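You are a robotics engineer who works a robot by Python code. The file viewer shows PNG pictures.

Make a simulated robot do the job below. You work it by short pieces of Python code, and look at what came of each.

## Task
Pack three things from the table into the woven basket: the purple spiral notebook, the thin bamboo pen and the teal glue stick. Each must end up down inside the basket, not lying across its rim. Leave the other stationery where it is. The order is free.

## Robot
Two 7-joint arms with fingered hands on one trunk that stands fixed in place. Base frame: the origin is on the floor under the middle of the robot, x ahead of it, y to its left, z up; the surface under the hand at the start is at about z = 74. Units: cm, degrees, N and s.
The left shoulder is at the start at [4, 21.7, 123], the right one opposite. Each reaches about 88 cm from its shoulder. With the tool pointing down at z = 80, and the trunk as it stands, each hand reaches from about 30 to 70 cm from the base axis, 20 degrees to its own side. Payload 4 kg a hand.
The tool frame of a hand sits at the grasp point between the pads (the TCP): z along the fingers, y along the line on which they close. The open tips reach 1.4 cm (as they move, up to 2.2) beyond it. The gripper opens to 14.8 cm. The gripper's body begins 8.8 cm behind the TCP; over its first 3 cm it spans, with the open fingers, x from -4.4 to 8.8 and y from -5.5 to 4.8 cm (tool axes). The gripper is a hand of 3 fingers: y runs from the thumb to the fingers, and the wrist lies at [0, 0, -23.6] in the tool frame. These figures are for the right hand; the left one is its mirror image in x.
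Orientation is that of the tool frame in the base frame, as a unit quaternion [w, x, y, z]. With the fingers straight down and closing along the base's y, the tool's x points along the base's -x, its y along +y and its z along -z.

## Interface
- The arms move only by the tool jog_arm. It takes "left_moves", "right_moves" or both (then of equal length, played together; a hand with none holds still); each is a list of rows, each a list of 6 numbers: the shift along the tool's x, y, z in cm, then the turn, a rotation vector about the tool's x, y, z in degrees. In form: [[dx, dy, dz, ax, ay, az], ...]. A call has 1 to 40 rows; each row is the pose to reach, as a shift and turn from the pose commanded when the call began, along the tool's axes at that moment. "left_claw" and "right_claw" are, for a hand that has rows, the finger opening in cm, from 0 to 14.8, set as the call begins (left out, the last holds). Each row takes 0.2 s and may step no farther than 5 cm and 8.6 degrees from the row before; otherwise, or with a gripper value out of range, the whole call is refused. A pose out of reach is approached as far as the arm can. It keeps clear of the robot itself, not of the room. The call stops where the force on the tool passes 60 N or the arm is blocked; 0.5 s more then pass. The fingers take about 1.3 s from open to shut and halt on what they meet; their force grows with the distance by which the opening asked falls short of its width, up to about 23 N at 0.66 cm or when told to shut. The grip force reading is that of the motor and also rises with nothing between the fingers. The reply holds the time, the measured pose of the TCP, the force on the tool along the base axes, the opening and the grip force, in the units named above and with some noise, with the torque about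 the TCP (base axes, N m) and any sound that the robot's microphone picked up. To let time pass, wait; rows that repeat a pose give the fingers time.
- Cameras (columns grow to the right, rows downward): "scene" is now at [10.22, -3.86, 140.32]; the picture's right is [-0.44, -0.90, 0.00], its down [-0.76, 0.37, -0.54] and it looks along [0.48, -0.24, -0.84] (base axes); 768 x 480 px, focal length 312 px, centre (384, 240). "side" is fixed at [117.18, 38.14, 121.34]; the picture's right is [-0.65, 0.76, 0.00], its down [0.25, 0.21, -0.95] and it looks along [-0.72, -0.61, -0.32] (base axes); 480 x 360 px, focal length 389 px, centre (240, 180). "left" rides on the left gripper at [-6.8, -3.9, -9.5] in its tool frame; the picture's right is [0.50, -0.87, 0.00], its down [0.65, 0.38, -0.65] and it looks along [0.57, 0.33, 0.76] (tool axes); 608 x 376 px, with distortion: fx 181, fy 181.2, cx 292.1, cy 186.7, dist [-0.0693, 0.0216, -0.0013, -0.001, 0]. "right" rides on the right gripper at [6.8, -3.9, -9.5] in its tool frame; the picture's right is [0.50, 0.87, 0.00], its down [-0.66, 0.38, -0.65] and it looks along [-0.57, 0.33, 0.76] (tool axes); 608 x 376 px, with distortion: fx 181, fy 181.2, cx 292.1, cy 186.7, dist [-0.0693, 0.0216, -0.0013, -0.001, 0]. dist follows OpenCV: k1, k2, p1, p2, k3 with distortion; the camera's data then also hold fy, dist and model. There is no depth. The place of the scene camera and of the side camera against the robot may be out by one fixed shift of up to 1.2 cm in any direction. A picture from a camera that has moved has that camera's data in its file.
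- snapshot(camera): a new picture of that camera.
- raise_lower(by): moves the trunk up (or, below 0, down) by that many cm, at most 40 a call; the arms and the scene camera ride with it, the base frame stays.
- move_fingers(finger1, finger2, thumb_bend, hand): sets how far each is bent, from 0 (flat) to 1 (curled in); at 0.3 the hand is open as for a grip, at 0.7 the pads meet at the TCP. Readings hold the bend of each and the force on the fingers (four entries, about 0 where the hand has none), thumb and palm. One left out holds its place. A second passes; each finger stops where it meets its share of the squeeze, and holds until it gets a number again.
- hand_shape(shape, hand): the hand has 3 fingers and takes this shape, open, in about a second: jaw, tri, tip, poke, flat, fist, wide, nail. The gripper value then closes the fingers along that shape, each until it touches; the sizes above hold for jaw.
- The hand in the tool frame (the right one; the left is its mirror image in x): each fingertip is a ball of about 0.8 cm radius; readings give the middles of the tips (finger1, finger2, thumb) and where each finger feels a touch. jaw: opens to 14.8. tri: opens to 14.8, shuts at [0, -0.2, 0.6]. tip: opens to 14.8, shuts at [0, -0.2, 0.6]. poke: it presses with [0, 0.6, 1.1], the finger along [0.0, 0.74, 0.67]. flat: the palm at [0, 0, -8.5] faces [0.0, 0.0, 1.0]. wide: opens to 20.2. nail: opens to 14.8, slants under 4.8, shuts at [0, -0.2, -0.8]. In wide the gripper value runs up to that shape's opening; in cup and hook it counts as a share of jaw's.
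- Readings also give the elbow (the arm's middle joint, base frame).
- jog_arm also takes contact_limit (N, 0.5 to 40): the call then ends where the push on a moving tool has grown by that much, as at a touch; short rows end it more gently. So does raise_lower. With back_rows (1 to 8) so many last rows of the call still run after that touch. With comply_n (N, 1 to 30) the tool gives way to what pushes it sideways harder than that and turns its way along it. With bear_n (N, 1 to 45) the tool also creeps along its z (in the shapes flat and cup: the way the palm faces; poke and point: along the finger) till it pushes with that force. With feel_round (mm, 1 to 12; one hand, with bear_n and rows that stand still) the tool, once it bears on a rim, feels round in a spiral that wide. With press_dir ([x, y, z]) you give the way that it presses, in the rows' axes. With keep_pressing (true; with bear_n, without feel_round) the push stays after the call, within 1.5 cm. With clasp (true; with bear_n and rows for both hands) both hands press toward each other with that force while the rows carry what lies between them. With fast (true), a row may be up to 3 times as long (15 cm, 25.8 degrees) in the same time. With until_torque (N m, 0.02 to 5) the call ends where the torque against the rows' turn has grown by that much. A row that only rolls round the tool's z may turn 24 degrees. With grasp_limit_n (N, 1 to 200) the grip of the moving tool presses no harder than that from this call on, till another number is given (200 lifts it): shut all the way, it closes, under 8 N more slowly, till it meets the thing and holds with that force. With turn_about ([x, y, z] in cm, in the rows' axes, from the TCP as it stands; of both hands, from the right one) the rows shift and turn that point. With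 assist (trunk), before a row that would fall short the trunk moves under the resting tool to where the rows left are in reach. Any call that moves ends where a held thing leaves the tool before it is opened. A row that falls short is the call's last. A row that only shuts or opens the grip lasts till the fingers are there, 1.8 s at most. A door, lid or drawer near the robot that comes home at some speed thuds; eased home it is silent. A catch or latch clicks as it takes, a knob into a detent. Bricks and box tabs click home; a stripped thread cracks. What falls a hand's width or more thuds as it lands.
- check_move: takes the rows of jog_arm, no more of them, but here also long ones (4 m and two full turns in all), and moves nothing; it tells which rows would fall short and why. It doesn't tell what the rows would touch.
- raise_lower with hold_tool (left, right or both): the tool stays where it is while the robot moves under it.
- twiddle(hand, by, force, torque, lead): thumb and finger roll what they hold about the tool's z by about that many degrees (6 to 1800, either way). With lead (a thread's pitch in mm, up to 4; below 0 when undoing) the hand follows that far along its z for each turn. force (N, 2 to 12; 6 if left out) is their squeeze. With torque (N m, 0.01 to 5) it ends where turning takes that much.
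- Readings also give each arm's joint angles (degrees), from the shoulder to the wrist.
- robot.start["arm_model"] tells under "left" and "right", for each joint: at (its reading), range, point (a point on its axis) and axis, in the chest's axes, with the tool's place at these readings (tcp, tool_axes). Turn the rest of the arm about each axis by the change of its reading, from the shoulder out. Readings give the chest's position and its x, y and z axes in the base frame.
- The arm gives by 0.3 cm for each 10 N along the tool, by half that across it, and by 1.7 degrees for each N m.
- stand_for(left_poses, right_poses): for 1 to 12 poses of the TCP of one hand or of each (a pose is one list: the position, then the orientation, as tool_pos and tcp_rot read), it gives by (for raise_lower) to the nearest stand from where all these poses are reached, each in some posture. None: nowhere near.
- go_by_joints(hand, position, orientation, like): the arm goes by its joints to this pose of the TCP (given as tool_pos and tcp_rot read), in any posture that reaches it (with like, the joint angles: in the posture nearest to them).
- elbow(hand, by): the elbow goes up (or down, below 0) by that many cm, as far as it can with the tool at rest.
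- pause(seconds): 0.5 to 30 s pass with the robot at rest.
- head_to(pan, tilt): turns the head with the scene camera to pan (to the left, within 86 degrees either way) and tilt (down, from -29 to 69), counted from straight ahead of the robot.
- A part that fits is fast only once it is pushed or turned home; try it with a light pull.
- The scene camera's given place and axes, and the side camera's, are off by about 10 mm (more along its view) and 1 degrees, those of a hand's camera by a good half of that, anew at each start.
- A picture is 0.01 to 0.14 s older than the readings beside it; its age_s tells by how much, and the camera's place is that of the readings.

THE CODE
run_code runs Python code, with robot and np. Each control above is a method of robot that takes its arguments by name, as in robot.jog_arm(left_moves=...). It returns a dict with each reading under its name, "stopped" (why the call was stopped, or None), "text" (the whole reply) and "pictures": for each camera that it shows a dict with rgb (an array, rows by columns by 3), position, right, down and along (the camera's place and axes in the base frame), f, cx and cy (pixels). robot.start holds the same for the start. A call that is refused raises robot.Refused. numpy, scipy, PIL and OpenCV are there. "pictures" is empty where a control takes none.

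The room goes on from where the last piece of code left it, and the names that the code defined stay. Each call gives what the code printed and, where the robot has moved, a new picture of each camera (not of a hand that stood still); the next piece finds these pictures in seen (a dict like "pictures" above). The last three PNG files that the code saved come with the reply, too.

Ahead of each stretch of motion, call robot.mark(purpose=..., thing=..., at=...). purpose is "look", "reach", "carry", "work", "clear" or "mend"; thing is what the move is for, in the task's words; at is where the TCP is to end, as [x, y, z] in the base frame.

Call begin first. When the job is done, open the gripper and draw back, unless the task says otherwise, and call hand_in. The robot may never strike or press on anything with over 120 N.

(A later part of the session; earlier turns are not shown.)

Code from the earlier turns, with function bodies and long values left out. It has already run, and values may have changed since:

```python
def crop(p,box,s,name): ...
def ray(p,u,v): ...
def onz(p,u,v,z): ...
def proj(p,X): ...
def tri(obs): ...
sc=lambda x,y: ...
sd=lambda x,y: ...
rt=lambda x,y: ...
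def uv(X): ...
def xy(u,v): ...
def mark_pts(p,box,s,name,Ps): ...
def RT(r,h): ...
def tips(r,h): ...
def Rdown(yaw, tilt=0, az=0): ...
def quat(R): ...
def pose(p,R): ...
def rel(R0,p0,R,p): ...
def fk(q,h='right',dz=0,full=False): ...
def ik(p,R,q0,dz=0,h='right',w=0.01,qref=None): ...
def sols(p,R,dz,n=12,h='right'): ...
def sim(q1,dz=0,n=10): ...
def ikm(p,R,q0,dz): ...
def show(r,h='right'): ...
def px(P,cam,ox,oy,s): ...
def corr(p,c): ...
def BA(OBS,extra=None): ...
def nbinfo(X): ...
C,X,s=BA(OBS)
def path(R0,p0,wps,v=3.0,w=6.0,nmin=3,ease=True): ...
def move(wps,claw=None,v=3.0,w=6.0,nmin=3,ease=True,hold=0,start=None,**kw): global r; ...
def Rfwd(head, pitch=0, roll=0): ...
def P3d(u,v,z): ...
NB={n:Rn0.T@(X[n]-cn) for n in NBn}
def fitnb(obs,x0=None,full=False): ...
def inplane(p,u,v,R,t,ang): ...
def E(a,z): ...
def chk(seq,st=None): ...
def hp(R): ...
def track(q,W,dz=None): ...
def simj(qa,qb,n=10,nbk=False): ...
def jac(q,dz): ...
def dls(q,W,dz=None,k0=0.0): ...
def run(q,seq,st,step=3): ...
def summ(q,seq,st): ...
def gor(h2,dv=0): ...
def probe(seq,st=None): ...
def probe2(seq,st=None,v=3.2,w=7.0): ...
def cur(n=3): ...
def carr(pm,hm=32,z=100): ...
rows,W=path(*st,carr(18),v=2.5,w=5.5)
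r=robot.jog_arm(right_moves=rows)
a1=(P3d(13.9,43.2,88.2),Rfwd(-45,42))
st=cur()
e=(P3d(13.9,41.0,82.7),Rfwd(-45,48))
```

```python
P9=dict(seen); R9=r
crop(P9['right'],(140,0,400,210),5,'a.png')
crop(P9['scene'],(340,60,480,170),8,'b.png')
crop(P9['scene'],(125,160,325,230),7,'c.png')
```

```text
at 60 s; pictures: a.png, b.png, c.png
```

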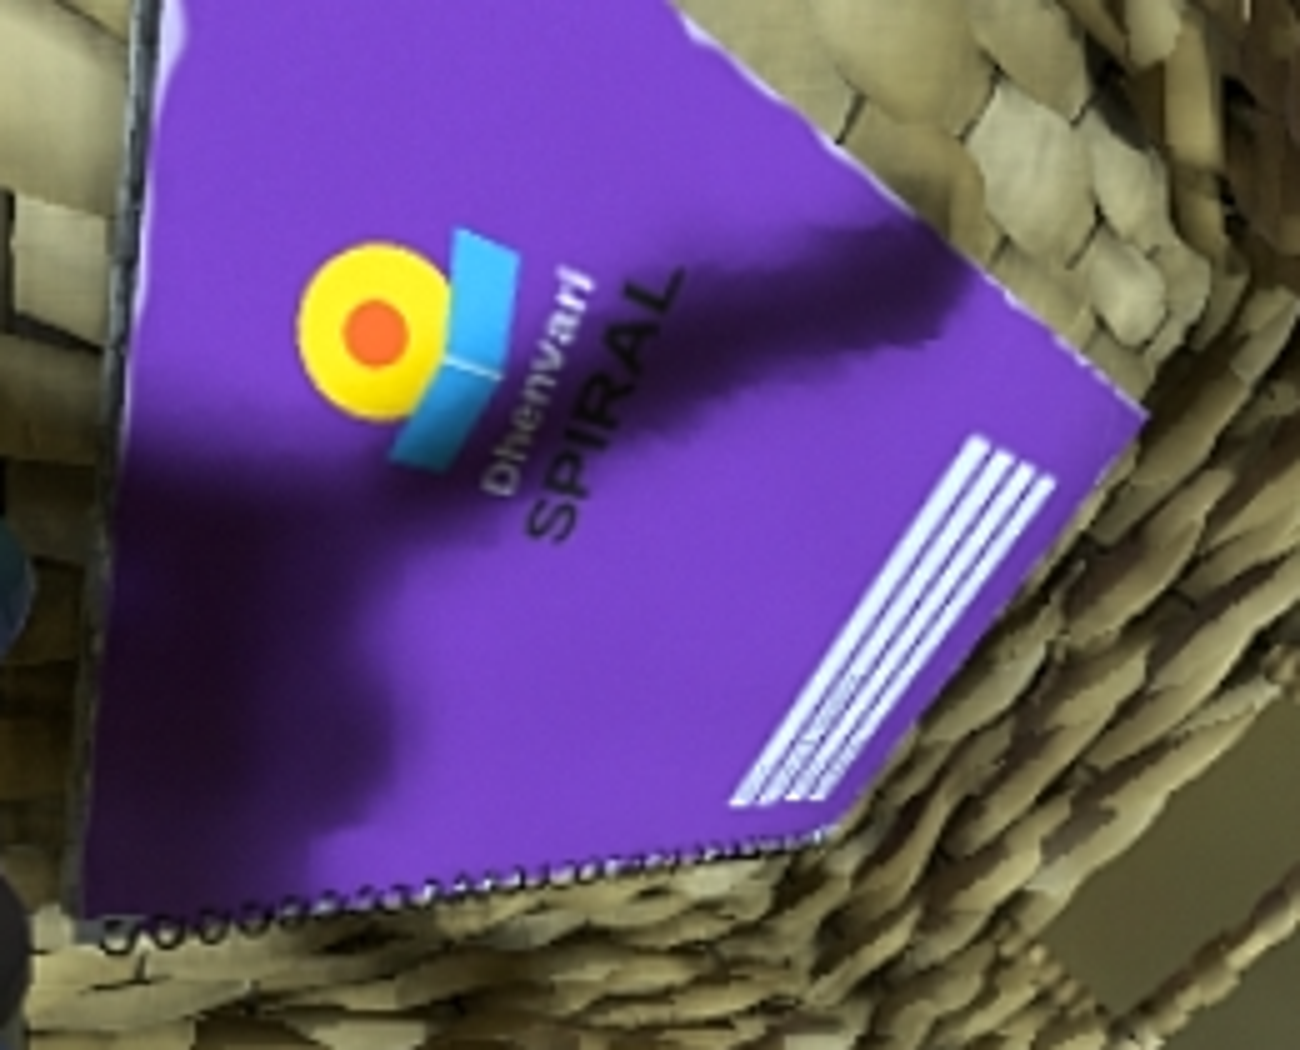

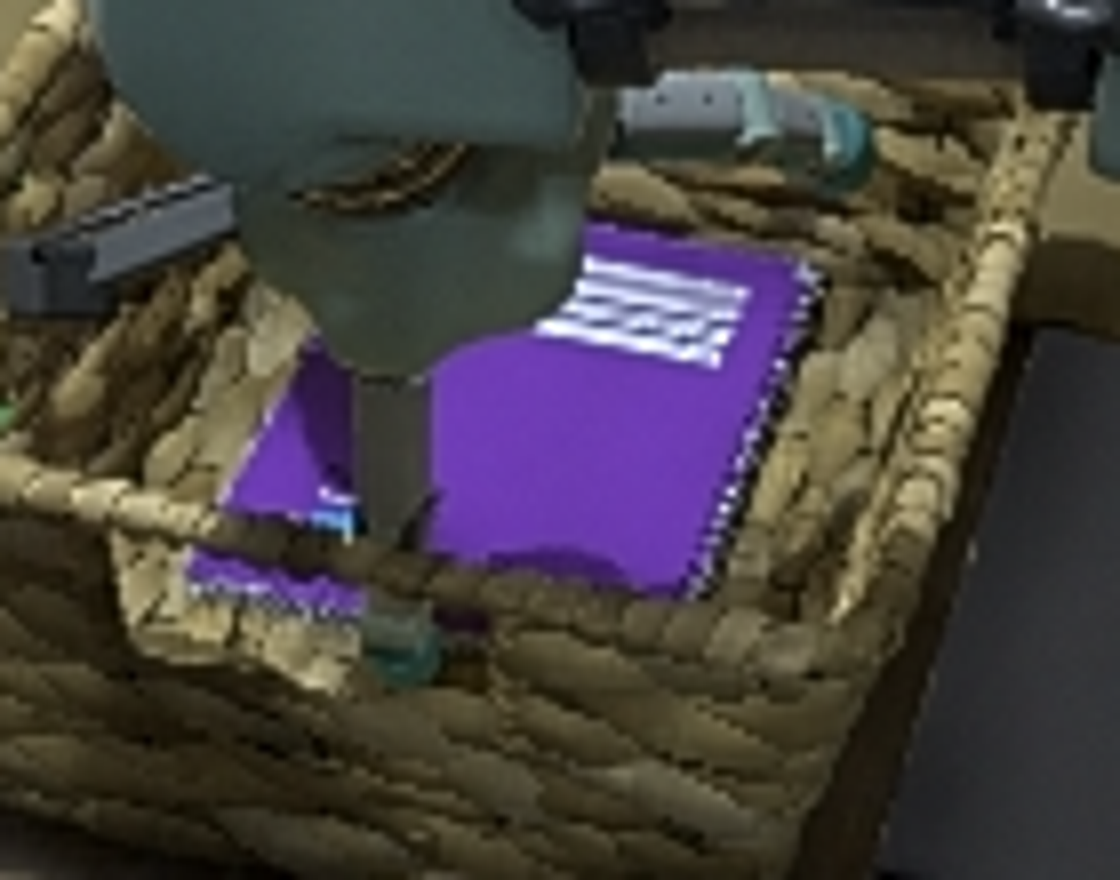

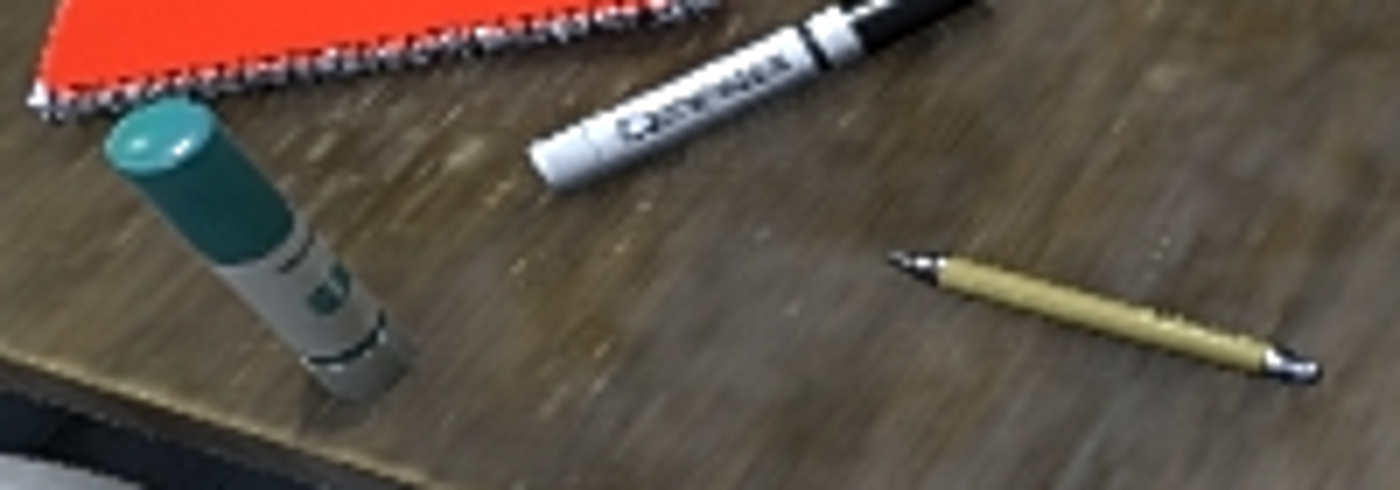

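```python
h_rt=px(P9,'right',140,0,5); h_sc=px(P9,'scene',340,60,8); i_sc=px(P9,'scene',125,160,7)
Rb4,tb4=fitnb([('logo',h_rt(376,333)),('nl',h_rt(1149,411)),('fr',h_rt(80,935)),('fl',h_rt(838,836)),('lab1',h_rt(1057,483)),('lab2',h_rt(823,801)),('lab3',h_rt(727,806)),('fl',h_sc(820,264)),('lab2',h_sc(752,290)),('lab3',h_sc(718,367)),('nr',h_sc(183,582))],np.r_[xy(13.9,45),75.5,-45,0,0],full=True)
print([ (uv(tb4+Rb4@NB[n]),(tb4+Rb4@NB[n])[2].round(1)) for n in ['nr','fr','fl','nl']])
pc=corr(P9['scene'],C['scene'])
for nm,q,z in [('pen tip',(888,257),74.55),('pen end',(1323,373),74.55),('glue top',(160,137),83.7),('glue bot',(362,370),74.0)]:
    _,_,u,v=i_sc(*q); print(nm,onz(pc,u,v,z))
st=cur(); qn=np.array(r['right_joint angles']); DZ=-14.5
pen=(X['pen_end']+X['pen_tip'])/2; print(pen)
topen=[(P3d(13.9,40.3,85.5),Rfwd(-45,50)),(P3d(14.5,39,94),Rfwd(-45,60)),([60.5,-20,95],Rfwd(-45,78)),([56.6,-5,88],Rdown(-45)),([pen[0],pen[1],81],Rdown(-45))]
rest=[([pen[0],pen[1],74],Rdown(-45)),([56.5,-6,90],Rdown(-45)),(P3d(15,37,92),Rdown(-45)),(P3d(13.9,39,76),Rdown(-45)),(P3d(14,37,93),Rdown(-45))]
for yaw,tl in [(-45,26),(-15,26),(3,26),(3,22),(33,26),(-57,26)]:
    g=[([61,-8,96],Rdown((yaw-45)/2,tl/2,33)),([64,16.6,90],Rdown(yaw,tl,33)),([64,16.6,81],Rdown(yaw,tl,33))]
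    print(yaw,tl,summ(qn,topen+rest+g,st),end=' '); chk(topen+rest+g,st)
```

```text
nb fit [ 69.52 -38.4   75.57 -44.64  -0.61  -0.5 ] uv [14.01 45.98] rms 0.7944710773753604
[(array([21.17, 35.79]), np.float64(75.4)), (array([ 6.69, 35.69]), np.float64(75.5)), (array([ 6.89, 56.33]), np.float64(75.7)), (array([21.3, 56.1]), np.float64(75.6))]
pen tip [60.86  2.38 74.55]
pen end [51.07 -7.56 74.55]
glue top [63.69 16.54 83.7 ]
glue bot [64.05 16.96 74.  ]
[55.94 -2.53 74.53]
-45 26 (array([ 79., -12., -80.,  49.,  85., -81., 129.]), np.float64(0.0), 81, 8) right hand would fall short: row 12, 13 (row 12: the arm would meet the other arm; short by 11.6 cm and 6.0 degrees; another posture of the arm reaches the last pose; with assist the robot looks for a place from which the rows are in reach)
-15 26 (array([ 77., -12., -76.,  49.,  82., -84.,  99.]), np.float64(0.0), 84, 8) right hand would fall short: row 12, 13 (row 12: the arm would meet the other arm; short by 11.7 cm and 9.0 degrees; another posture of the arm reaches the last pose; with assist the robot looks for a place from which the rows are in reach)
3 26 (array([ 76., -12., -73.,  49.,  80., -85.,  81.]), np.float64(0.0), 85, 8) right hand would fall short: row 12, 13 (row 12: the arm would meet the other arm; short by 11.8 cm and 13.0 degrees; another posture of the arm reaches the last pose; with assist the robot looks for a place from which the rows are in reach)
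3 22 (array([ 78., -16., -73.,  40.,  85., -87.,  76.]), np.float64(0.0), 87, 8) right hand would fall short: row 12, 13 (row 12: the arm would meet the other arm; short by 12.4 cm and 13.0 degrees; another posture of the arm reaches the last pose; with assist the robot looks for a place from which the rows are in reach)
33 26 (array([ 74., -13., -69.,  49.,  77., -88.,  50.]), np.float64(0.0), 88, 8) right hand would fall short: row 12, 13 (row 12: the arm would meet the other arm; short by 12.1 cm and 20.0 degrees; another posture of the arm reaches the last pose; with assist the robot looks for a place from which the rows are in reach)
-57 26 (array([ 80., -12., -82.,  49.,  86., -80., 141.]), np.float64(0.0), 80, 8) right hand would fall short: row 12, 13 (row 12: the arm would meet the other arm; short by 11.4 cm and 7.0 degrees; another posture of the arm reaches the last pose; with assist the robot looks for a place from which the rows are in reach)
at 60 s; pictures: scene, side
```

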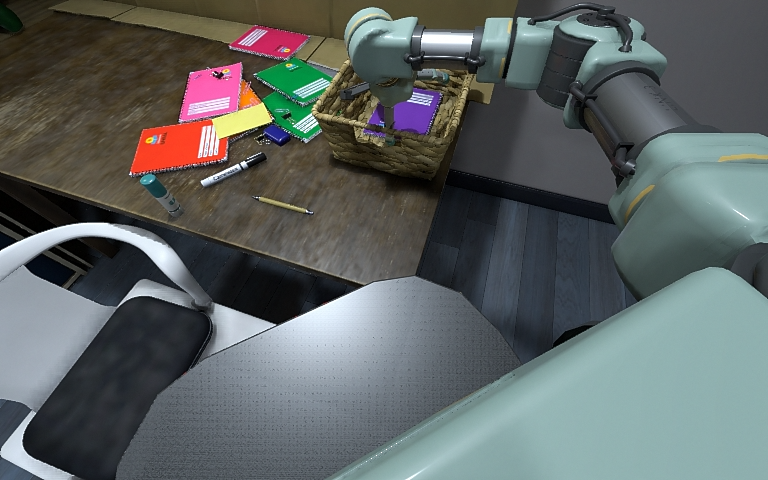

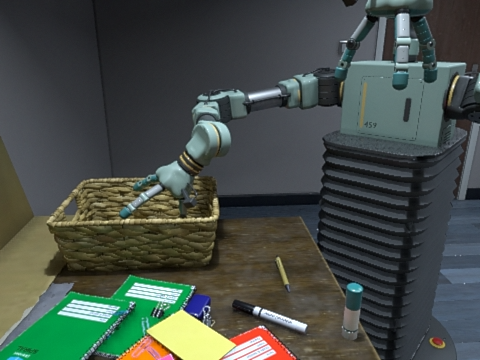

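```python
topen=[(P3d(13.9,40.3,86),Rfwd(-45,50)),(P3d(14.5,39,95),Rfwd(-45,60)),([60.5,-20,95.5],Rfwd(-45,80)),([56.4,-4.5,89],Rdown(-45)),([pen[0],pen[1],82],Rdown(-45))]
rows,W=path(*st,topen,v=3.2,w=6)
n=len(rows); RL,pL=RT(r,'left')
ss=np.clip(np.arange(1,n+1)/(n*0.7),0,1); ss=ss*ss*(3-2*ss)
lrows=[rel(RL,pL,RL,pL+np.array([-3,20,0])*a) for a in ss]
for p,R in W:
    Q=np.array([p+R@np.array(x) for x in [(0,-9.6,-.2),(8.2,4.7,0),(-8.2,4.7,0),(6.9,-5,-10)]]); print(p.round(),[(*uv(x).round().tolist(),float(x[2].round())) for x in Q])
print(robot.check_move(right_moves=rows,left_moves=lrows)['text'])
```

```text
[ 66. -35.  83.] [(14.0, 34.0, 77.0), (22.0, 44.0, 86.0), (6.0, 44.0, 86.0), (21.0, 31.0, 87.0)]
[ 66. -35.  85.] [(14.0, 33.0, 79.0), (22.0, 44.0, 88.0), (6.0, 44.0, 88.0), (21.0, 30.0, 89.0)]
[ 65. -34.  87.] [(14.0, 32.0, 81.0), (22.0, 44.0, 90.0), (6.0, 44.0, 90.0), (21.0, 30.0, 92.0)]
[ 65. -34.  91.] [(14.0, 32.0, 86.0), (22.0, 44.0, 94.0), (6.0, 44.0, 94.0), (21.0, 30.0, 96.0)]
[ 65. -34.  94.] [(14.0, 31.0, 89.0), (23.0, 43.0, 97.0), (6.0, 43.0, 97.0), (21.0, 30.0, 100.0)]
[ 65. -33.  95.] [(15.0, 30.0, 91.0), (23.0, 43.0, 97.0), (6.0, 43.0, 97.0), (22.0, 30.0, 101.0)]
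[ 64. -31.  95.] [(16.0, 28.0, 91.0), (24.0, 41.0, 97.0), (7.0, 41.0, 97.0), (22.0, 28.0, 102.0)]
[ 63. -28.  95.] [(17.0, 25.0, 92.0), (25.0, 38.0, 97.0), (9.0, 38.0, 97.0), (24.0, 26.0, 103.0)]
[ 62. -24.  95.] [(19.0, 21.0, 93.0), (27.0, 35.0, 97.0), (10.0, 35.0, 97.0), (25.0, 23.0, 104.0)]
[ 61. -21.  95.] [(20.0, 18.0, 94.0), (28.0, 32.0, 96.0), (12.0, 32.0, 96.0), (27.0, 21.0, 104.0)]
[ 60. -18.  95.] [(22.0, 15.0, 94.0), (30.0, 30.0, 96.0), (13.0, 30.0, 96.0), (28.0, 18.0, 104.0)]
[ 59. -15.  95.] [(23.0, 13.0, 94.0), (31.0, 27.0, 95.0), (15.0, 27.0, 95.0), (30.0, 16.0, 104.0)]
[ 58. -12.  94.] [(25.0, 10.0, 93.0), (33.0, 24.0, 94.0), (17.0, 24.0, 94.0), (32.0, 13.0, 103.0)]
[58. -9. 93.] [(26.0, 7.0, 92.0), (35.0, 21.0, 93.0), (18.0, 21.0, 93.0), (33.0, 11.0, 102.0)]
[57. -7. 91.] [(28.0, 5.0, 91.0), (36.0, 19.0, 91.0), (19.0, 19.0, 91.0), (35.0, 9.0, 101.0)]
[56. -5. 89.] [(29.0, 3.0, 89.0), (37.0, 18.0, 89.0), (20.0, 18.0, 89.0), (35.0, 8.0, 99.0)]
[56. -4. 87.] [(29.0, 2.0, 87.0), (37.0, 17.0, 87.0), (21.0, 17.0, 87.0), (36.0, 7.0, 97.0)]
[56. -3. 85.] [(30.0, 2.0, 85.0), (38.0, 16.0, 85.0), (21.0, 16.0, 85.0), (36.0, 6.0, 95.0)]
[56. -3. 83.] [(30.0, 1.0, 83.0), (38.0, 16.0, 83.0), (22.0, 16.0, 83.0), (37.0, 6.0, 93.0)]
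[56. -3. 82.] [(30.0, 1.0, 82.0), (38.0, 16.0, 82.0), (22.0, 16.0, 82.0), (37.0, 6.0, 92.0)]
every row is in reach
left fingertips at the last pose, as now bent (base frame): [[56.7, 38.5, 115.6], [42.5, 38.5, 115.6], [49.6, 26.2, 115.6]]
right fingertips at the last pose, as now bent (base frame): [[65.1, 0.2, 82.5], [53.5, -11.4, 82.4], [49.1, 4.5, 82.5]]
at 60 s; pictures: scene, side
```

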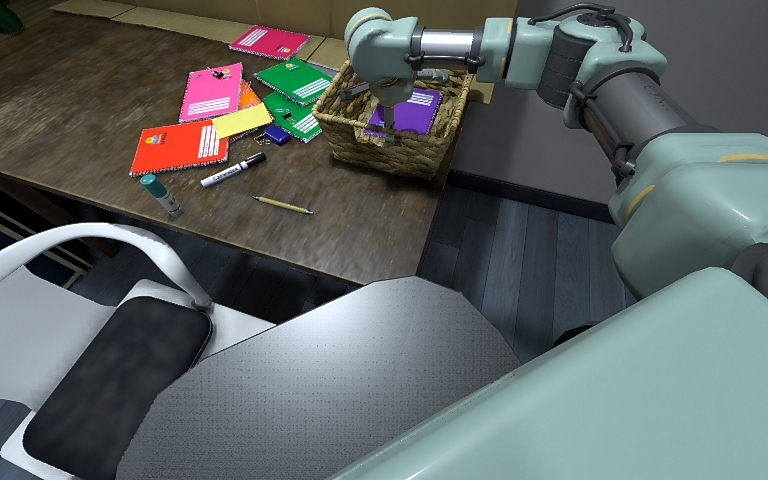

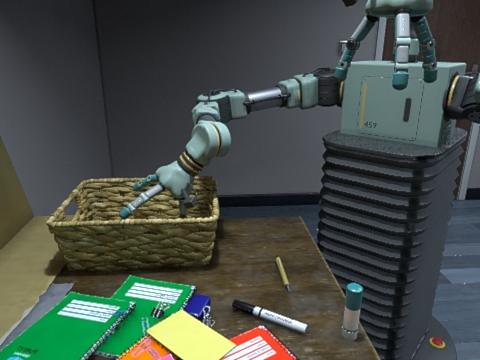

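```python
robot.mark(purpose='reach',thing='thin bamboo pen',at=[float(pen[0]),float(pen[1]),74.0])
r=robot.jog_arm(right_moves=rows,left_moves=lrows); show(r); print(r['left_tool_pos'])
if not r['stopped']:
    r=robot.hand_shape(shape='nail',hand='right'); show(r)
```

```text
stopped: None t 65.3
  tool_pos [55.93, -2.29, 82.38]
  tcp_rot [-0.001, 0.924, 0.382, -0.001]
  contact_force [-0.2, 0.1, 0.0]
  ft_torque [0.01, -0.01, -0.02]
  finger_gap 17.29
  finger_force 0.0
  shape wide
  bend [0.19, 0.19, 0.1]
  finger forces [0.1, 0.1, 0.0, 0.0, 0.0, 0.1]
  fingertips [[8.23, 4.69, -0.2], [-8.2, 4.68, -0.19], [-0.02, -9.62, -0.26]]
  joint angles [86.0, 11.3, -87.8, 74.7, 121.0, -109.5, 143.7]
  elbow [40.18, -25.66, 106.59]
  chest [0.53, 0.16, 108.62] []
[49.58, 34.48, 116.16]
stopped: None t 66.2
  tool_pos [55.95, -2.3, 82.39]
  tcp_rot [-0.001, 0.924, 0.382, -0.001]
  contact_force [-0.3, 0.2, -0.3]
  ft_torque [0.01, -0.02, 0.02]
  finger_gap 14.81
  finger_force 0.0
  shape nail
  bend [0.3, 0.3, 0.21]
  finger forces [0.0, 0.0, 0.0, 0.0, 0.0, 0.0]
  fingertips [[7.05, 4.16, 0.57], [-7.16, 4.02, 0.57], [-0.05, -8.19, 0.66]]
  joint angles [86.0, 11.3, -87.8, 74.7, 121.0, -109.6, 143.6]
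  elbow [40.18, -25.66, 106.59]
  chest [0.54, 0.16, 108.62] []
at 66 s; pictures: scene, right, left, side
```

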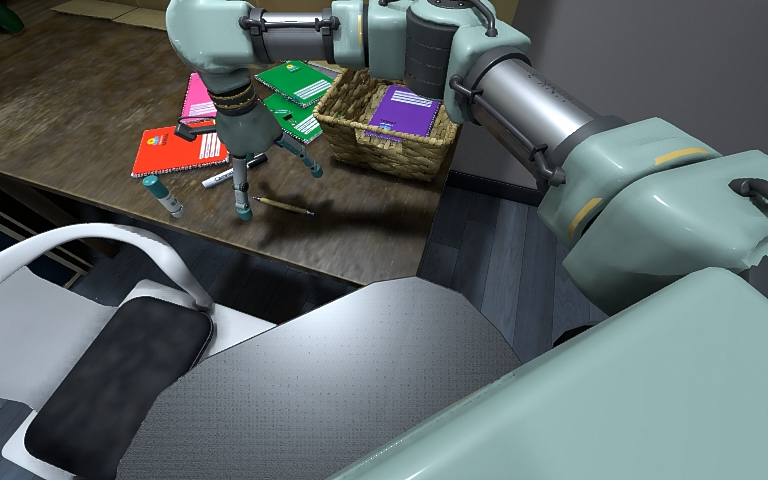

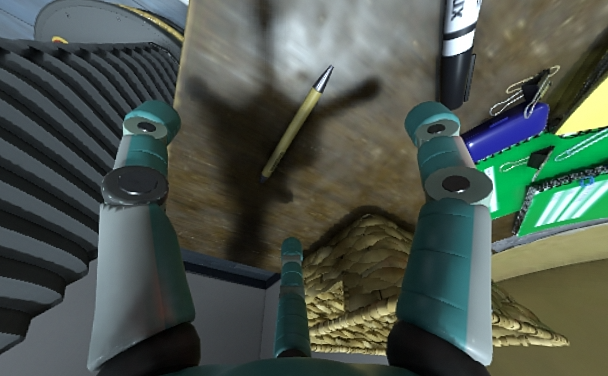

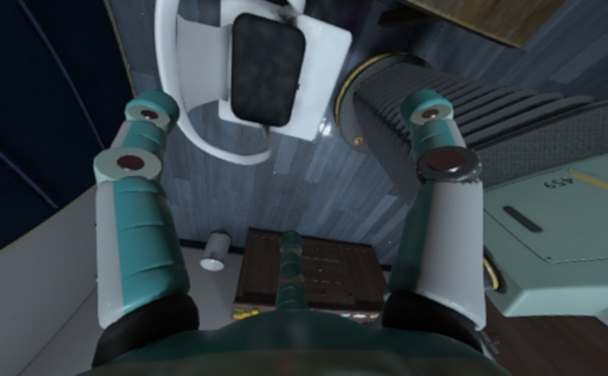

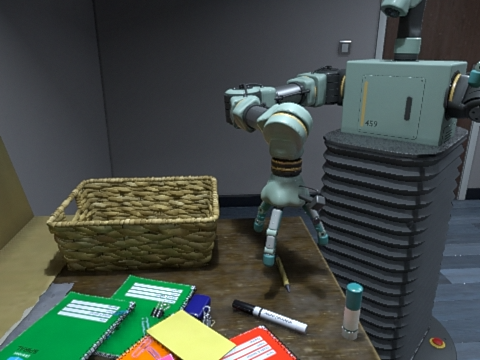

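```python
P10=dict(seen); pr=corr(P10['right'],C['right'])
mark_pts(pr,(230,50,370,200),7,'a.png',[(X['pen_end'],.1),(X['pen_tip'],.1),(pen,.55)])
a=onz(pr,332,65.5,74.55); b=onz(pr,262,182,74.55); print(a,b,(a+b)/2,uv(a),uv(b))
```

```text
[60.56  2.17 74.55] [50.79 -7.81 74.55] [55.68 -2.82 74.55] [36.37 10.95] [22.4 11.1]
at 66 s; pictures: a.png
```

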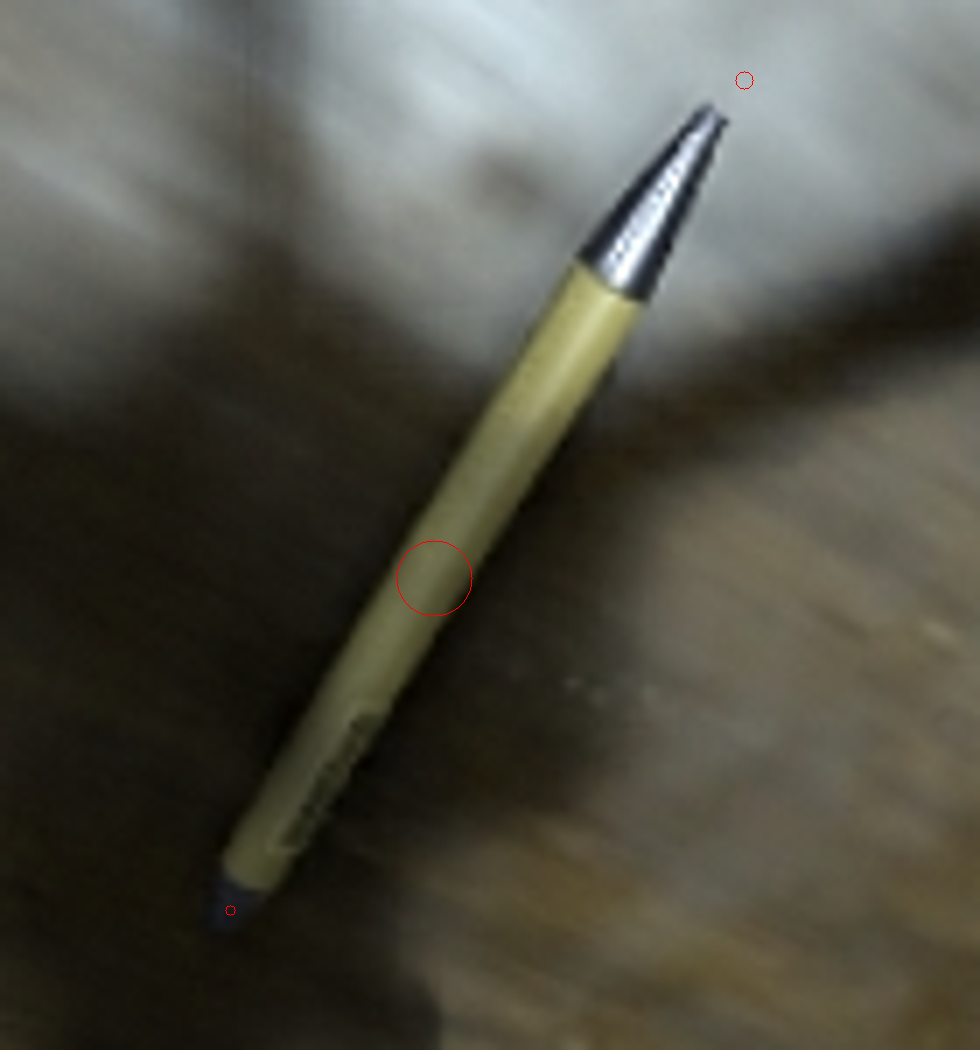

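```python
st=cur(); Rq=Rdown(-45)
pg=P3d(29.4,11.55,76.6)
move([(pg,Rq)],claw=3.6,v=1.5,start=st)
print([(x[2].round(2),uv(x)) for x in tips(r,'right')])
```

```text
7 rows
stopped: None t 68.2
  tool_pos [56.02, -2.86, 76.58]
  tcp_rot [-0.001, 0.924, 0.382, -0.001]
  contact_force [-0.2, 0.2, 1.2]
  ft_torque [0.01, 0.01, 0.0]
  finger_gap 4.54
  finger_force 0.0
  shape nail
  bend [0.64, 0.64, 0.5]
  finger forces [0.0, 0.0, 0.1, 0.0, 0.0, 0.0]
  fingertips [[2.28, 1.29, -0.83], [-2.29, 1.42, -0.77], [0.0, -2.81, -0.82]]
  joint angles [78.9, 11.5, -86.7, 73.1, 112.8, -106.1, 140.1]
  elbow [39.73, -25.87, 101.82]
  chest [0.5, 0.05, 108.83] []
[(np.float64(77.4), array([31.88, 12.59])), (np.float64(77.35), array([27.31, 12.72])), (np.float64(77.41), array([29.6 ,  8.49]))]
at 68 s; pictures: scene, right, side
```

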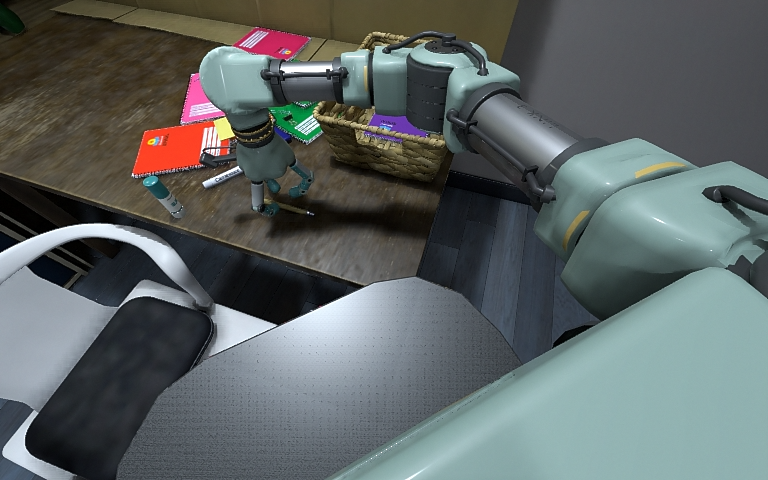

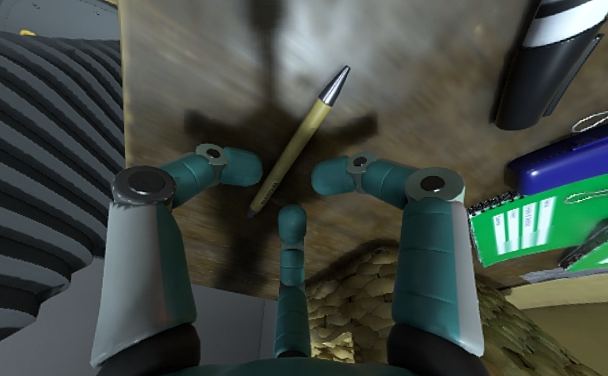

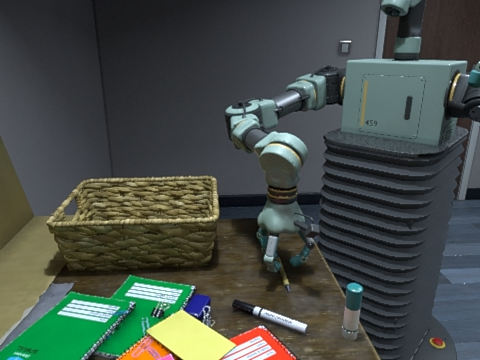

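```python
st=cur(); print(uv(st[1]),st[1][2])
move([(P3d(29.4,11.6,75.4),Rq),(P3d(29.4,11.6,73.7),Rq)],v=.35,ease=False,start=st,contact_limit=2.5)
print([(x[2].round(2),uv(x)) for x in tips(r,'right')])
```

```text
[29.4  11.44] 76.43514060339999
8 rows
stopped: None t 70.4
  tool_pos [56.18, -3.17, 73.91]
  tcp_rot [0.002, 0.924, 0.382, 0.0]
  contact_force [0.8, -0.3, 2.7]
  ft_torque [0.05, 0.03, -0.01]
  finger_gap 3.5
  finger_force 0.1
  shape nail
  bend [0.65, 0.65, 0.53]
  finger forces [1.7, 0.1, 0.0, 0.0, 1.0, 0.1]
  fingertips [[2.22, 1.34, -0.78], [-2.24, 1.27, -0.85], [-0.06, -2.57, -0.83]]
  joint angles [76.4, 10.9, -87.0, 70.9, 109.5, -104.1, 137.9]
  elbow [39.24, -25.38, 100.66]
  chest [0.47, 0.05, 108.83] [('right_touch', [[1.91, 0.87, -0.01], None, [-0.03, -2.64, 0.07]])]
[(np.float64(74.69), array([31.71, 12.97])), (np.float64(74.77), array([27.25, 12.9 ])), (np.float64(74.73), array([29.44,  9.06]))]
at 70 s; pictures: scene, right, side
```

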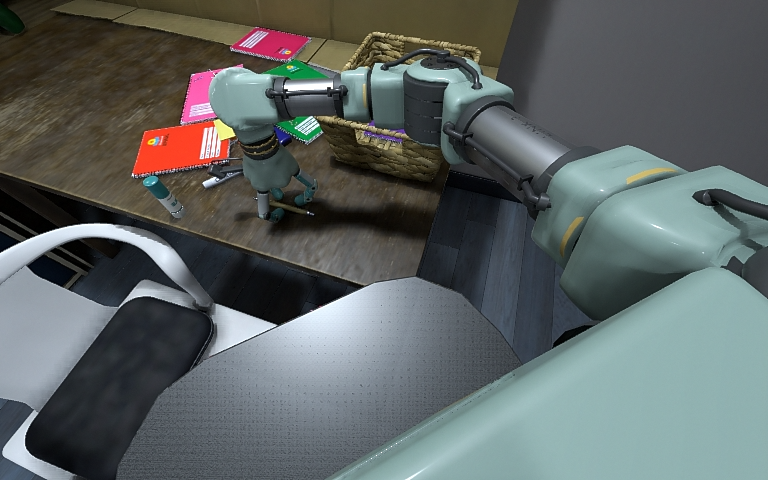

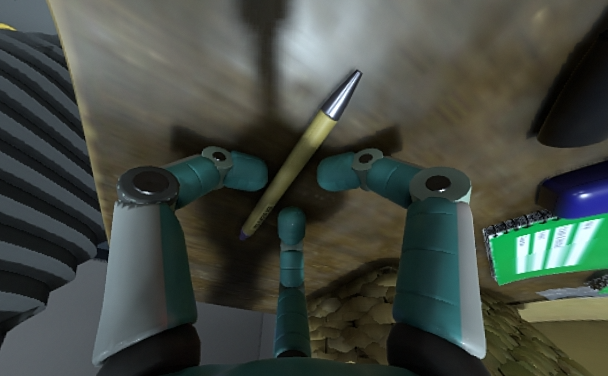

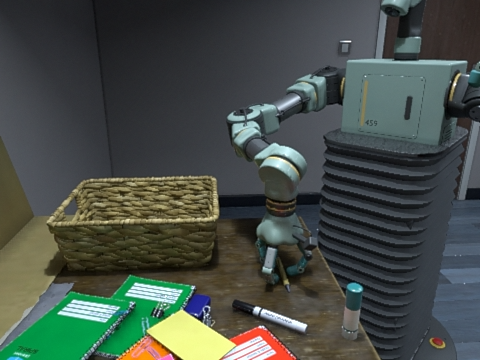

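```python
r=robot.jog_arm(right_moves=[[0]*6]*5,right_claw=0,grasp_limit_n=5,bear_n=3); show(r)
```

```text
stopped: None t 72.1
  tool_pos [56.15, -3.22, 73.96]
  tcp_rot [0.002, 0.924, 0.382, 0.0]
  contact_force [2.4, -1.8, 6.5]
  ft_torque [0.0, -0.02, -0.02]
  finger_gap 0.81
  finger_force 4.8
  shape nail
  bend [0.74, 0.74, 0.58]
  finger forces [5.6, 5.9, 0.0, 0.1, 1.7, 0.0]
  fingertips [[0.65, 0.45, -0.6], [-0.67, 0.33, -0.75], [-0.01, -1.92, -0.82]]
  joint angles [76.4, 11.0, -87.0, 71.1, 109.5, -104.1, 138.0]
  elbow [39.43, -25.48, 100.4]
  chest [0.45, 0.04, 108.83] [('right_touch', [[0.43, 0.23, -0.24], [-0.39, 0.27, -0.24], [0.04, -1.2, -0.66]])]
at 72 s; pictures: scene, right, side
```

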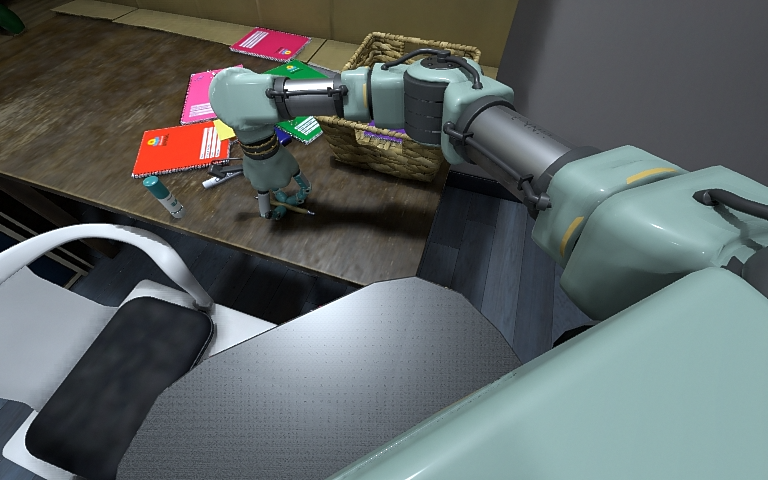

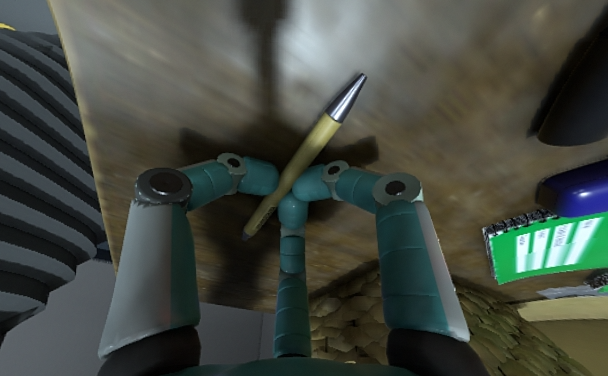

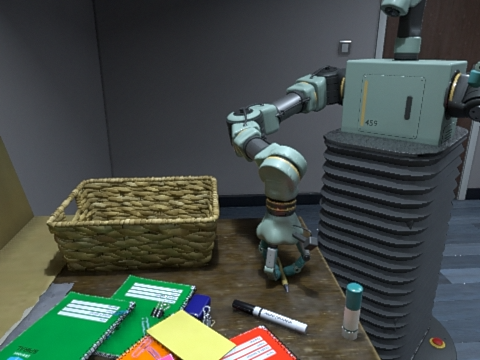

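```python
robot.mark(purpose='carry',thing='thin bamboo pen',at=[float(a) for a in P3d(14,39.5,76)])
r=robot.jog_arm(right_moves=[[0,0,-d,0,0,0] for d in (0.3,0.9,1.7,2.5,3.3,4.1,4.8)]); show(r)
```

```text
stopped: None t 74.1
  tool_pos [56.1, -3.08, 78.57]
  tcp_rot [0.002, 0.924, 0.382, -0.001]
  contact_force [-0.7, -0.2, -0.1]
  ft_torque [0.01, 0.0, 0.0]
  finger_gap 0.83
  finger_force 5.1
  shape nail
  bend [0.74, 0.74, 0.58]
  finger forces [4.9, 5.8, 0.0, 0.0, 4.8, 0.0]
  fingertips [[0.68, 0.43, -0.82], [-0.74, 0.4, -0.73], [-0.03, -1.65, -0.79]]
  joint angles [81.5, 11.8, -87.3, 74.0, 115.7, -107.6, 141.5]
  elbow [40.02, -26.15, 103.65]
  chest [0.49, 0.05, 108.83] [('right_touch', [[0.26, 0.25, -0.27], [-0.35, 0.09, -0.28], [0.0, -1.26, -0.53]])]
at 74 s; pictures: scene, right, side
```

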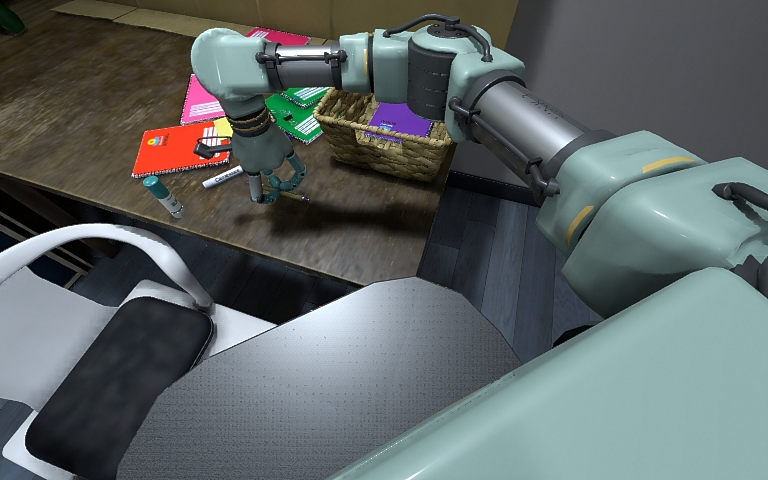

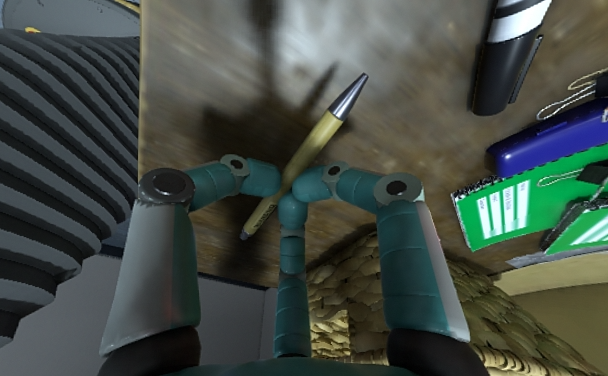

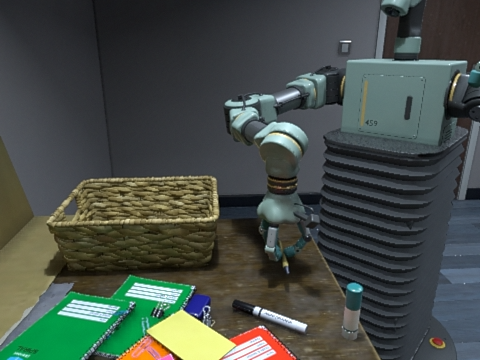

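```python
st=cur()
wp=[(P3d(28.5,12.5,86.5),Rq),(P3d(24,20,93),Rq),(P3d(16,34,93),Rq),(P3d(14,39.3,87),Rq),(P3d(14,39.8,76.7),Rq)]
rows,W=path(*st,wp,v=3,w=6)
print(robot.check_move(right_moves=rows+[rel(*st,Rq,P3d(14,39.8,75.3))])['text'].split('\n')[0])
r=robot.jog_arm(right_moves=rows); show(r); print(uv(r['right_tool_pos']))
```

```text
every row is in reach
stopped: None t 79.5
  tool_pos [65.29, -33.93, 76.77]
  tcp_rot [0.001, 0.924, 0.382, -0.002]
  contact_force [0.0, 0.2, -0.3]
  ft_torque [0.0, -0.01, 0.0]
  finger_gap 0.83
  finger_force 5.4
  shape nail
  bend [0.74, 0.74, 0.58]
  finger forces [4.8, 5.8, 0.0, 0.0, 4.8, 0.0]
  fingertips [[0.68, 0.43, -0.82], [-0.74, 0.4, -0.73], [-0.03, -1.65, -0.79]]
  joint angles [77.6, 27.6, -74.6, 39.2, 109.0, -105.7, 88.8]
  elbow [37.08, -35.94, 102.86]
  chest [0.53, -0.0, 109.06] [('right_touch', [[0.18, 0.22, -0.33], [-0.35, 0.07, -0.29], [-0.03, -1.23, -0.52]])]
[14.18 39.82]
at 79 s; pictures: scene, right, side
```

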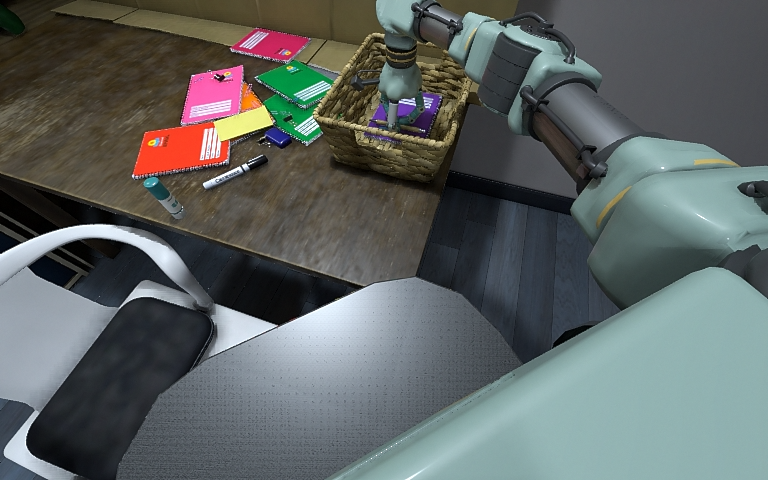

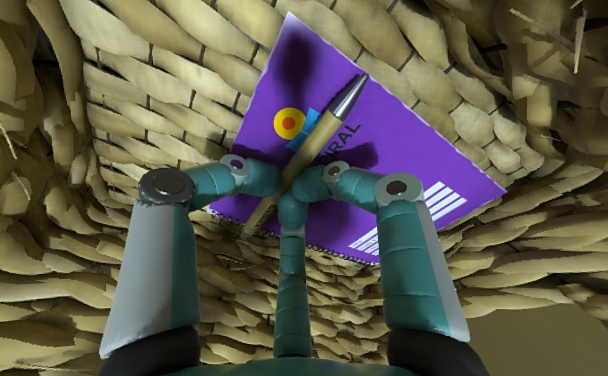

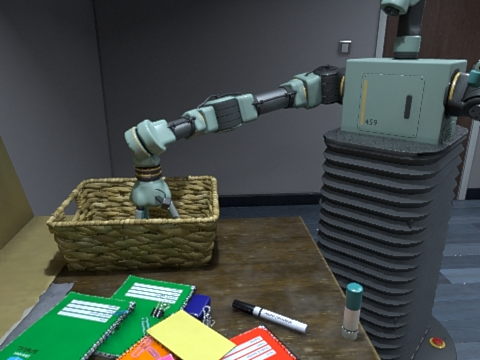

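```python
r=robot.jog_arm(right_moves=[[0,0,d,0,0,0] for d in (0.4,0.75,1.0,1.15)],contact_limit=2); show(r)
robot.mark(purpose='clear',thing='thin bamboo pen',at=[float(a) for a in P3d(14,39.8,80)])
r=robot.jog_arm(right_moves=[[0,0,-d,0,0,0] for d in (0,0,0.1,0.6,1.6,3.0)],right_claw=3.8); show(r)
```

```text
stopped: stopped in row 4 (right hand): the force on the tool changed by as much as was asked; the commanded pose now lies on the row's line, as far along as the tool got t 80.9
  tool_pos [65.18, -33.8, 75.77]
  tcp_rot [0.001, 0.924, 0.382, -0.002]
  contact_force [-0.6, -0.6, 0.6]
  ft_torque [0.01, 0.02, 0.01]
  finger_gap 0.86
  finger_force 5.5
  shape nail
  bend [0.74, 0.74, 0.58]
  finger forces [5.6, 7.3, 0.0, 0.0, 5.2, 0.1]
  fingertips [[0.68, 0.43, -0.82], [-0.74, 0.4, -0.73], [0.03, -1.75, -0.92]]
  joint angles [76.8, 27.4, -74.5, 38.9, 108.2, -104.7, 88.3]
  elbow [37.18, -36.01, 102.15]
  chest [0.54, -0.0, 109.06] [('right_touch', [[0.27, 0.16, -0.33], [-0.33, 0.16, -0.31], [-0.01, -1.22, -0.58]])]
stopped: None t 83.6
  tool_pos [65.15, -33.9, 78.91]
  tcp_rot [0.001, 0.924, 0.382, -0.002]
  contact_force [-0.2, -0.8, 0.1]
  ft_torque [0.01, 0.0, 0.02]
  finger_gap 3.6
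  finger_force 0.1
  shape nail
  bend [0.64, 0.64, 0.52]
  finger forces [0.0, 0.1, 0.0, 0.0, 0.0, 0.0]
  fingertips [[2.26, 1.29, -0.78], [-2.23, 1.37, -0.7], [-0.01, -2.76, -0.79]]
  joint angles [79.1, 28.7, -74.1, 41.8, 110.7, -109.1, 91.9]
  elbow [36.96, -36.77, 103.62]
  chest [0.52, -0.0, 109.06] []
at 84 s; pictures: scene, right, side
```

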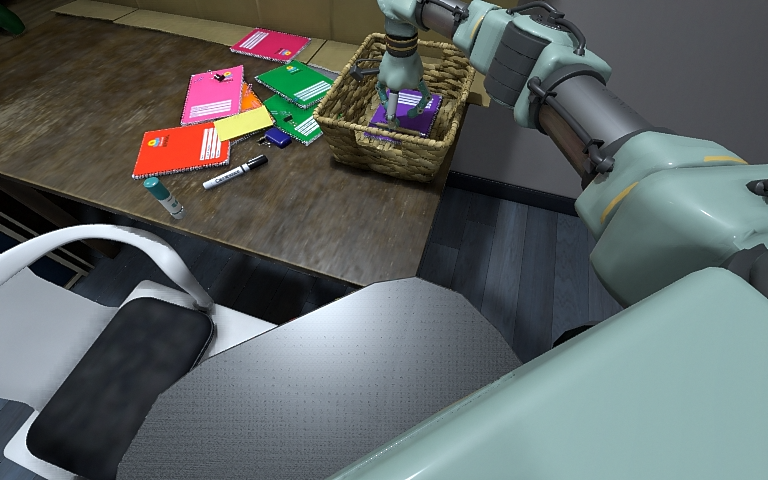

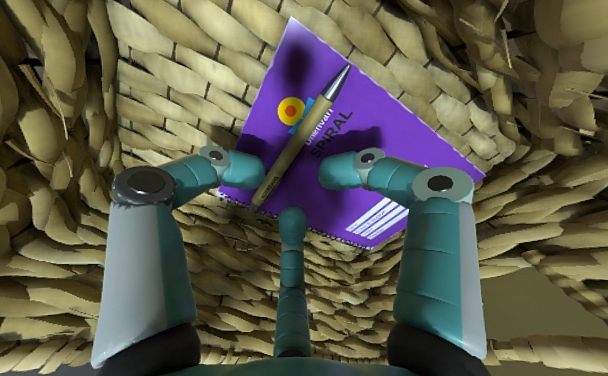

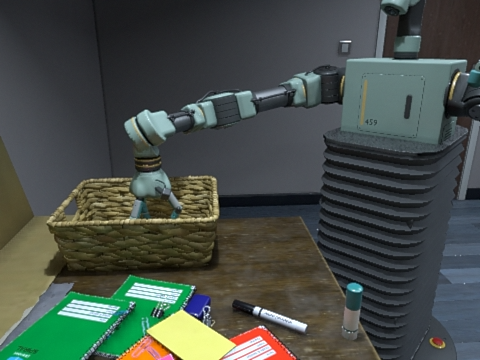

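```python
st=cur(); qn=np.array(r['right_joint angles']); DZ=-13.8
gl=np.array([63.95,16.7,81.1])
for tl in (20,22,24):
    Rg=Rdown(33,tl,33); G=gl-0.6*Rg[:,2]
    wp=[(P3d(14.3,39,88),Rdown(-43)),(P3d(17,33,94),Rdown(-35,2,0)),([61,-8,95],Rdown(0,tl/2,25)),([63.3,12.5,93],Rdown(29,tl-2,33)),(G+[0,0,7.5],Rg)]
    print(tl,summ(qn,wp+[(G,Rg)],st),end=' '); chk(wp+[(G,Rg)],st)
```

```text
20 (array([ 77., -18., -68.,  35.,  82., -90.,  44.]), np.float64(0.0), 90, 7) every row is in reach
22 (array([ 76., -16., -67.,  41.,  80., -90.,  47.]), np.float64(0.0), 90, 7) every row is in reach
24 (array([ 75., -14., -68.,  46.,  78., -90.,  49.]), np.float64(0.0), 90, 7) every row is in reach
at 84 s; pictures: scene, side
```

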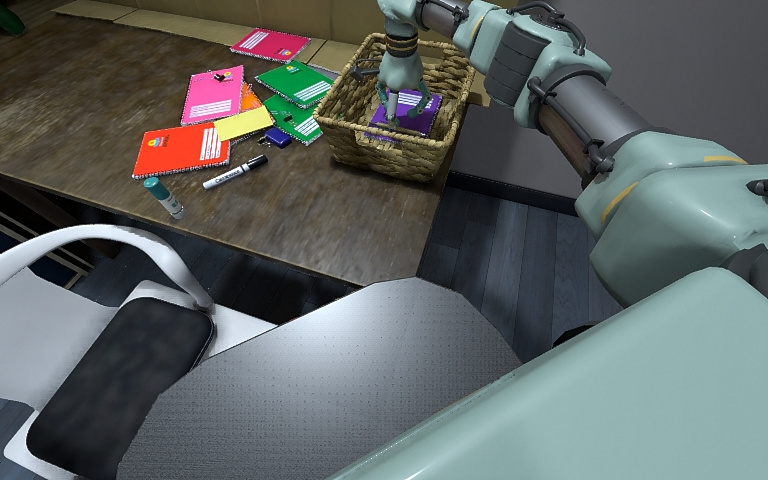

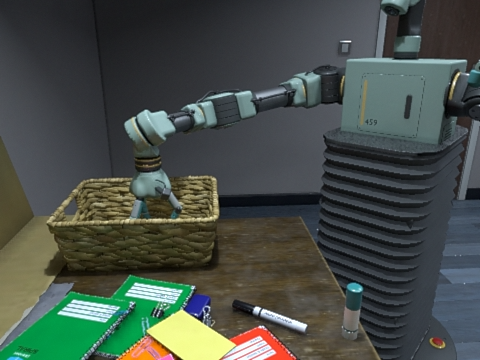

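```python
tl=21; Rg=Rdown(33,tl,33); G=gl-0.6*Rg[:,2]
wp=[(P3d(14.3,39,88),Rdown(-43)),(P3d(17,33,94),Rdown(-35,2,0)),([61,-8,95],Rdown(0,tl/2,25)),([63.3,12.5,93],Rdown(29,tl-2,33)),(G+[0,0,7.5],Rg)]
robot.mark(purpose='reach',thing='teal glue stick',at=[float(a) for a in G])
move(wp,v=3.3,w=6.5,start=st)
if not r['stopped']:
    r=robot.hand_shape(shape='tri',hand='right'); show(r)
```

```text
23 rows
stopped: None t 88.8
  tool_pos [64.0, 16.73, 89.38]
  tcp_rot [0.086, 0.472, 0.863, 0.16]
  contact_force [0.2, -0.1, -0.2]
  ft_torque [-0.01, -0.06, 0.0]
  finger_gap 3.6
  finger_force 0.0
  shape nail
  bend [0.64, 0.64, 0.52]
  finger forces [0.0, 0.0, 0.0, 0.0, 0.0, 0.0]
  fingertips [[2.26, 1.29, -0.78], [-2.27, 1.42, -0.86], [-0.01, -2.76, -0.79]]
  joint angles [84.3, -16.2, -66.4, 42.5, 89.8, -99.5, 52.5]
  elbow [38.11, -8.6, 107.01]
  chest [0.53, 0.3, 109.01] []
stopped: None t 89.7
  tool_pos [63.77, 16.92, 89.31]
  tcp_rot [0.086, 0.472, 0.863, 0.16]
  contact_force [-0.4, 0.5, 0.3]
  ft_torque [0.05, -0.01, 0.02]
  finger_gap 14.07
  finger_force 0.0
  shape tri
  bend [0.32, 0.32, 0.32]
  finger forces [0.0, 0.1, 0.0, 0.0, 0.0, 0.1]
  fingertips [[6.77, 3.92, 0.65], [-6.91, 4.06, 0.67], [0.0, -8.16, 0.62]]
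  joint angles [84.2, -16.2, -66.5, 42.7, 89.7, -99.5, 52.7]
  elbow [38.22, -8.9, 106.75]
  chest [0.53, 0.3, 109.01] []
at 90 s; pictures: scene, right, side
```

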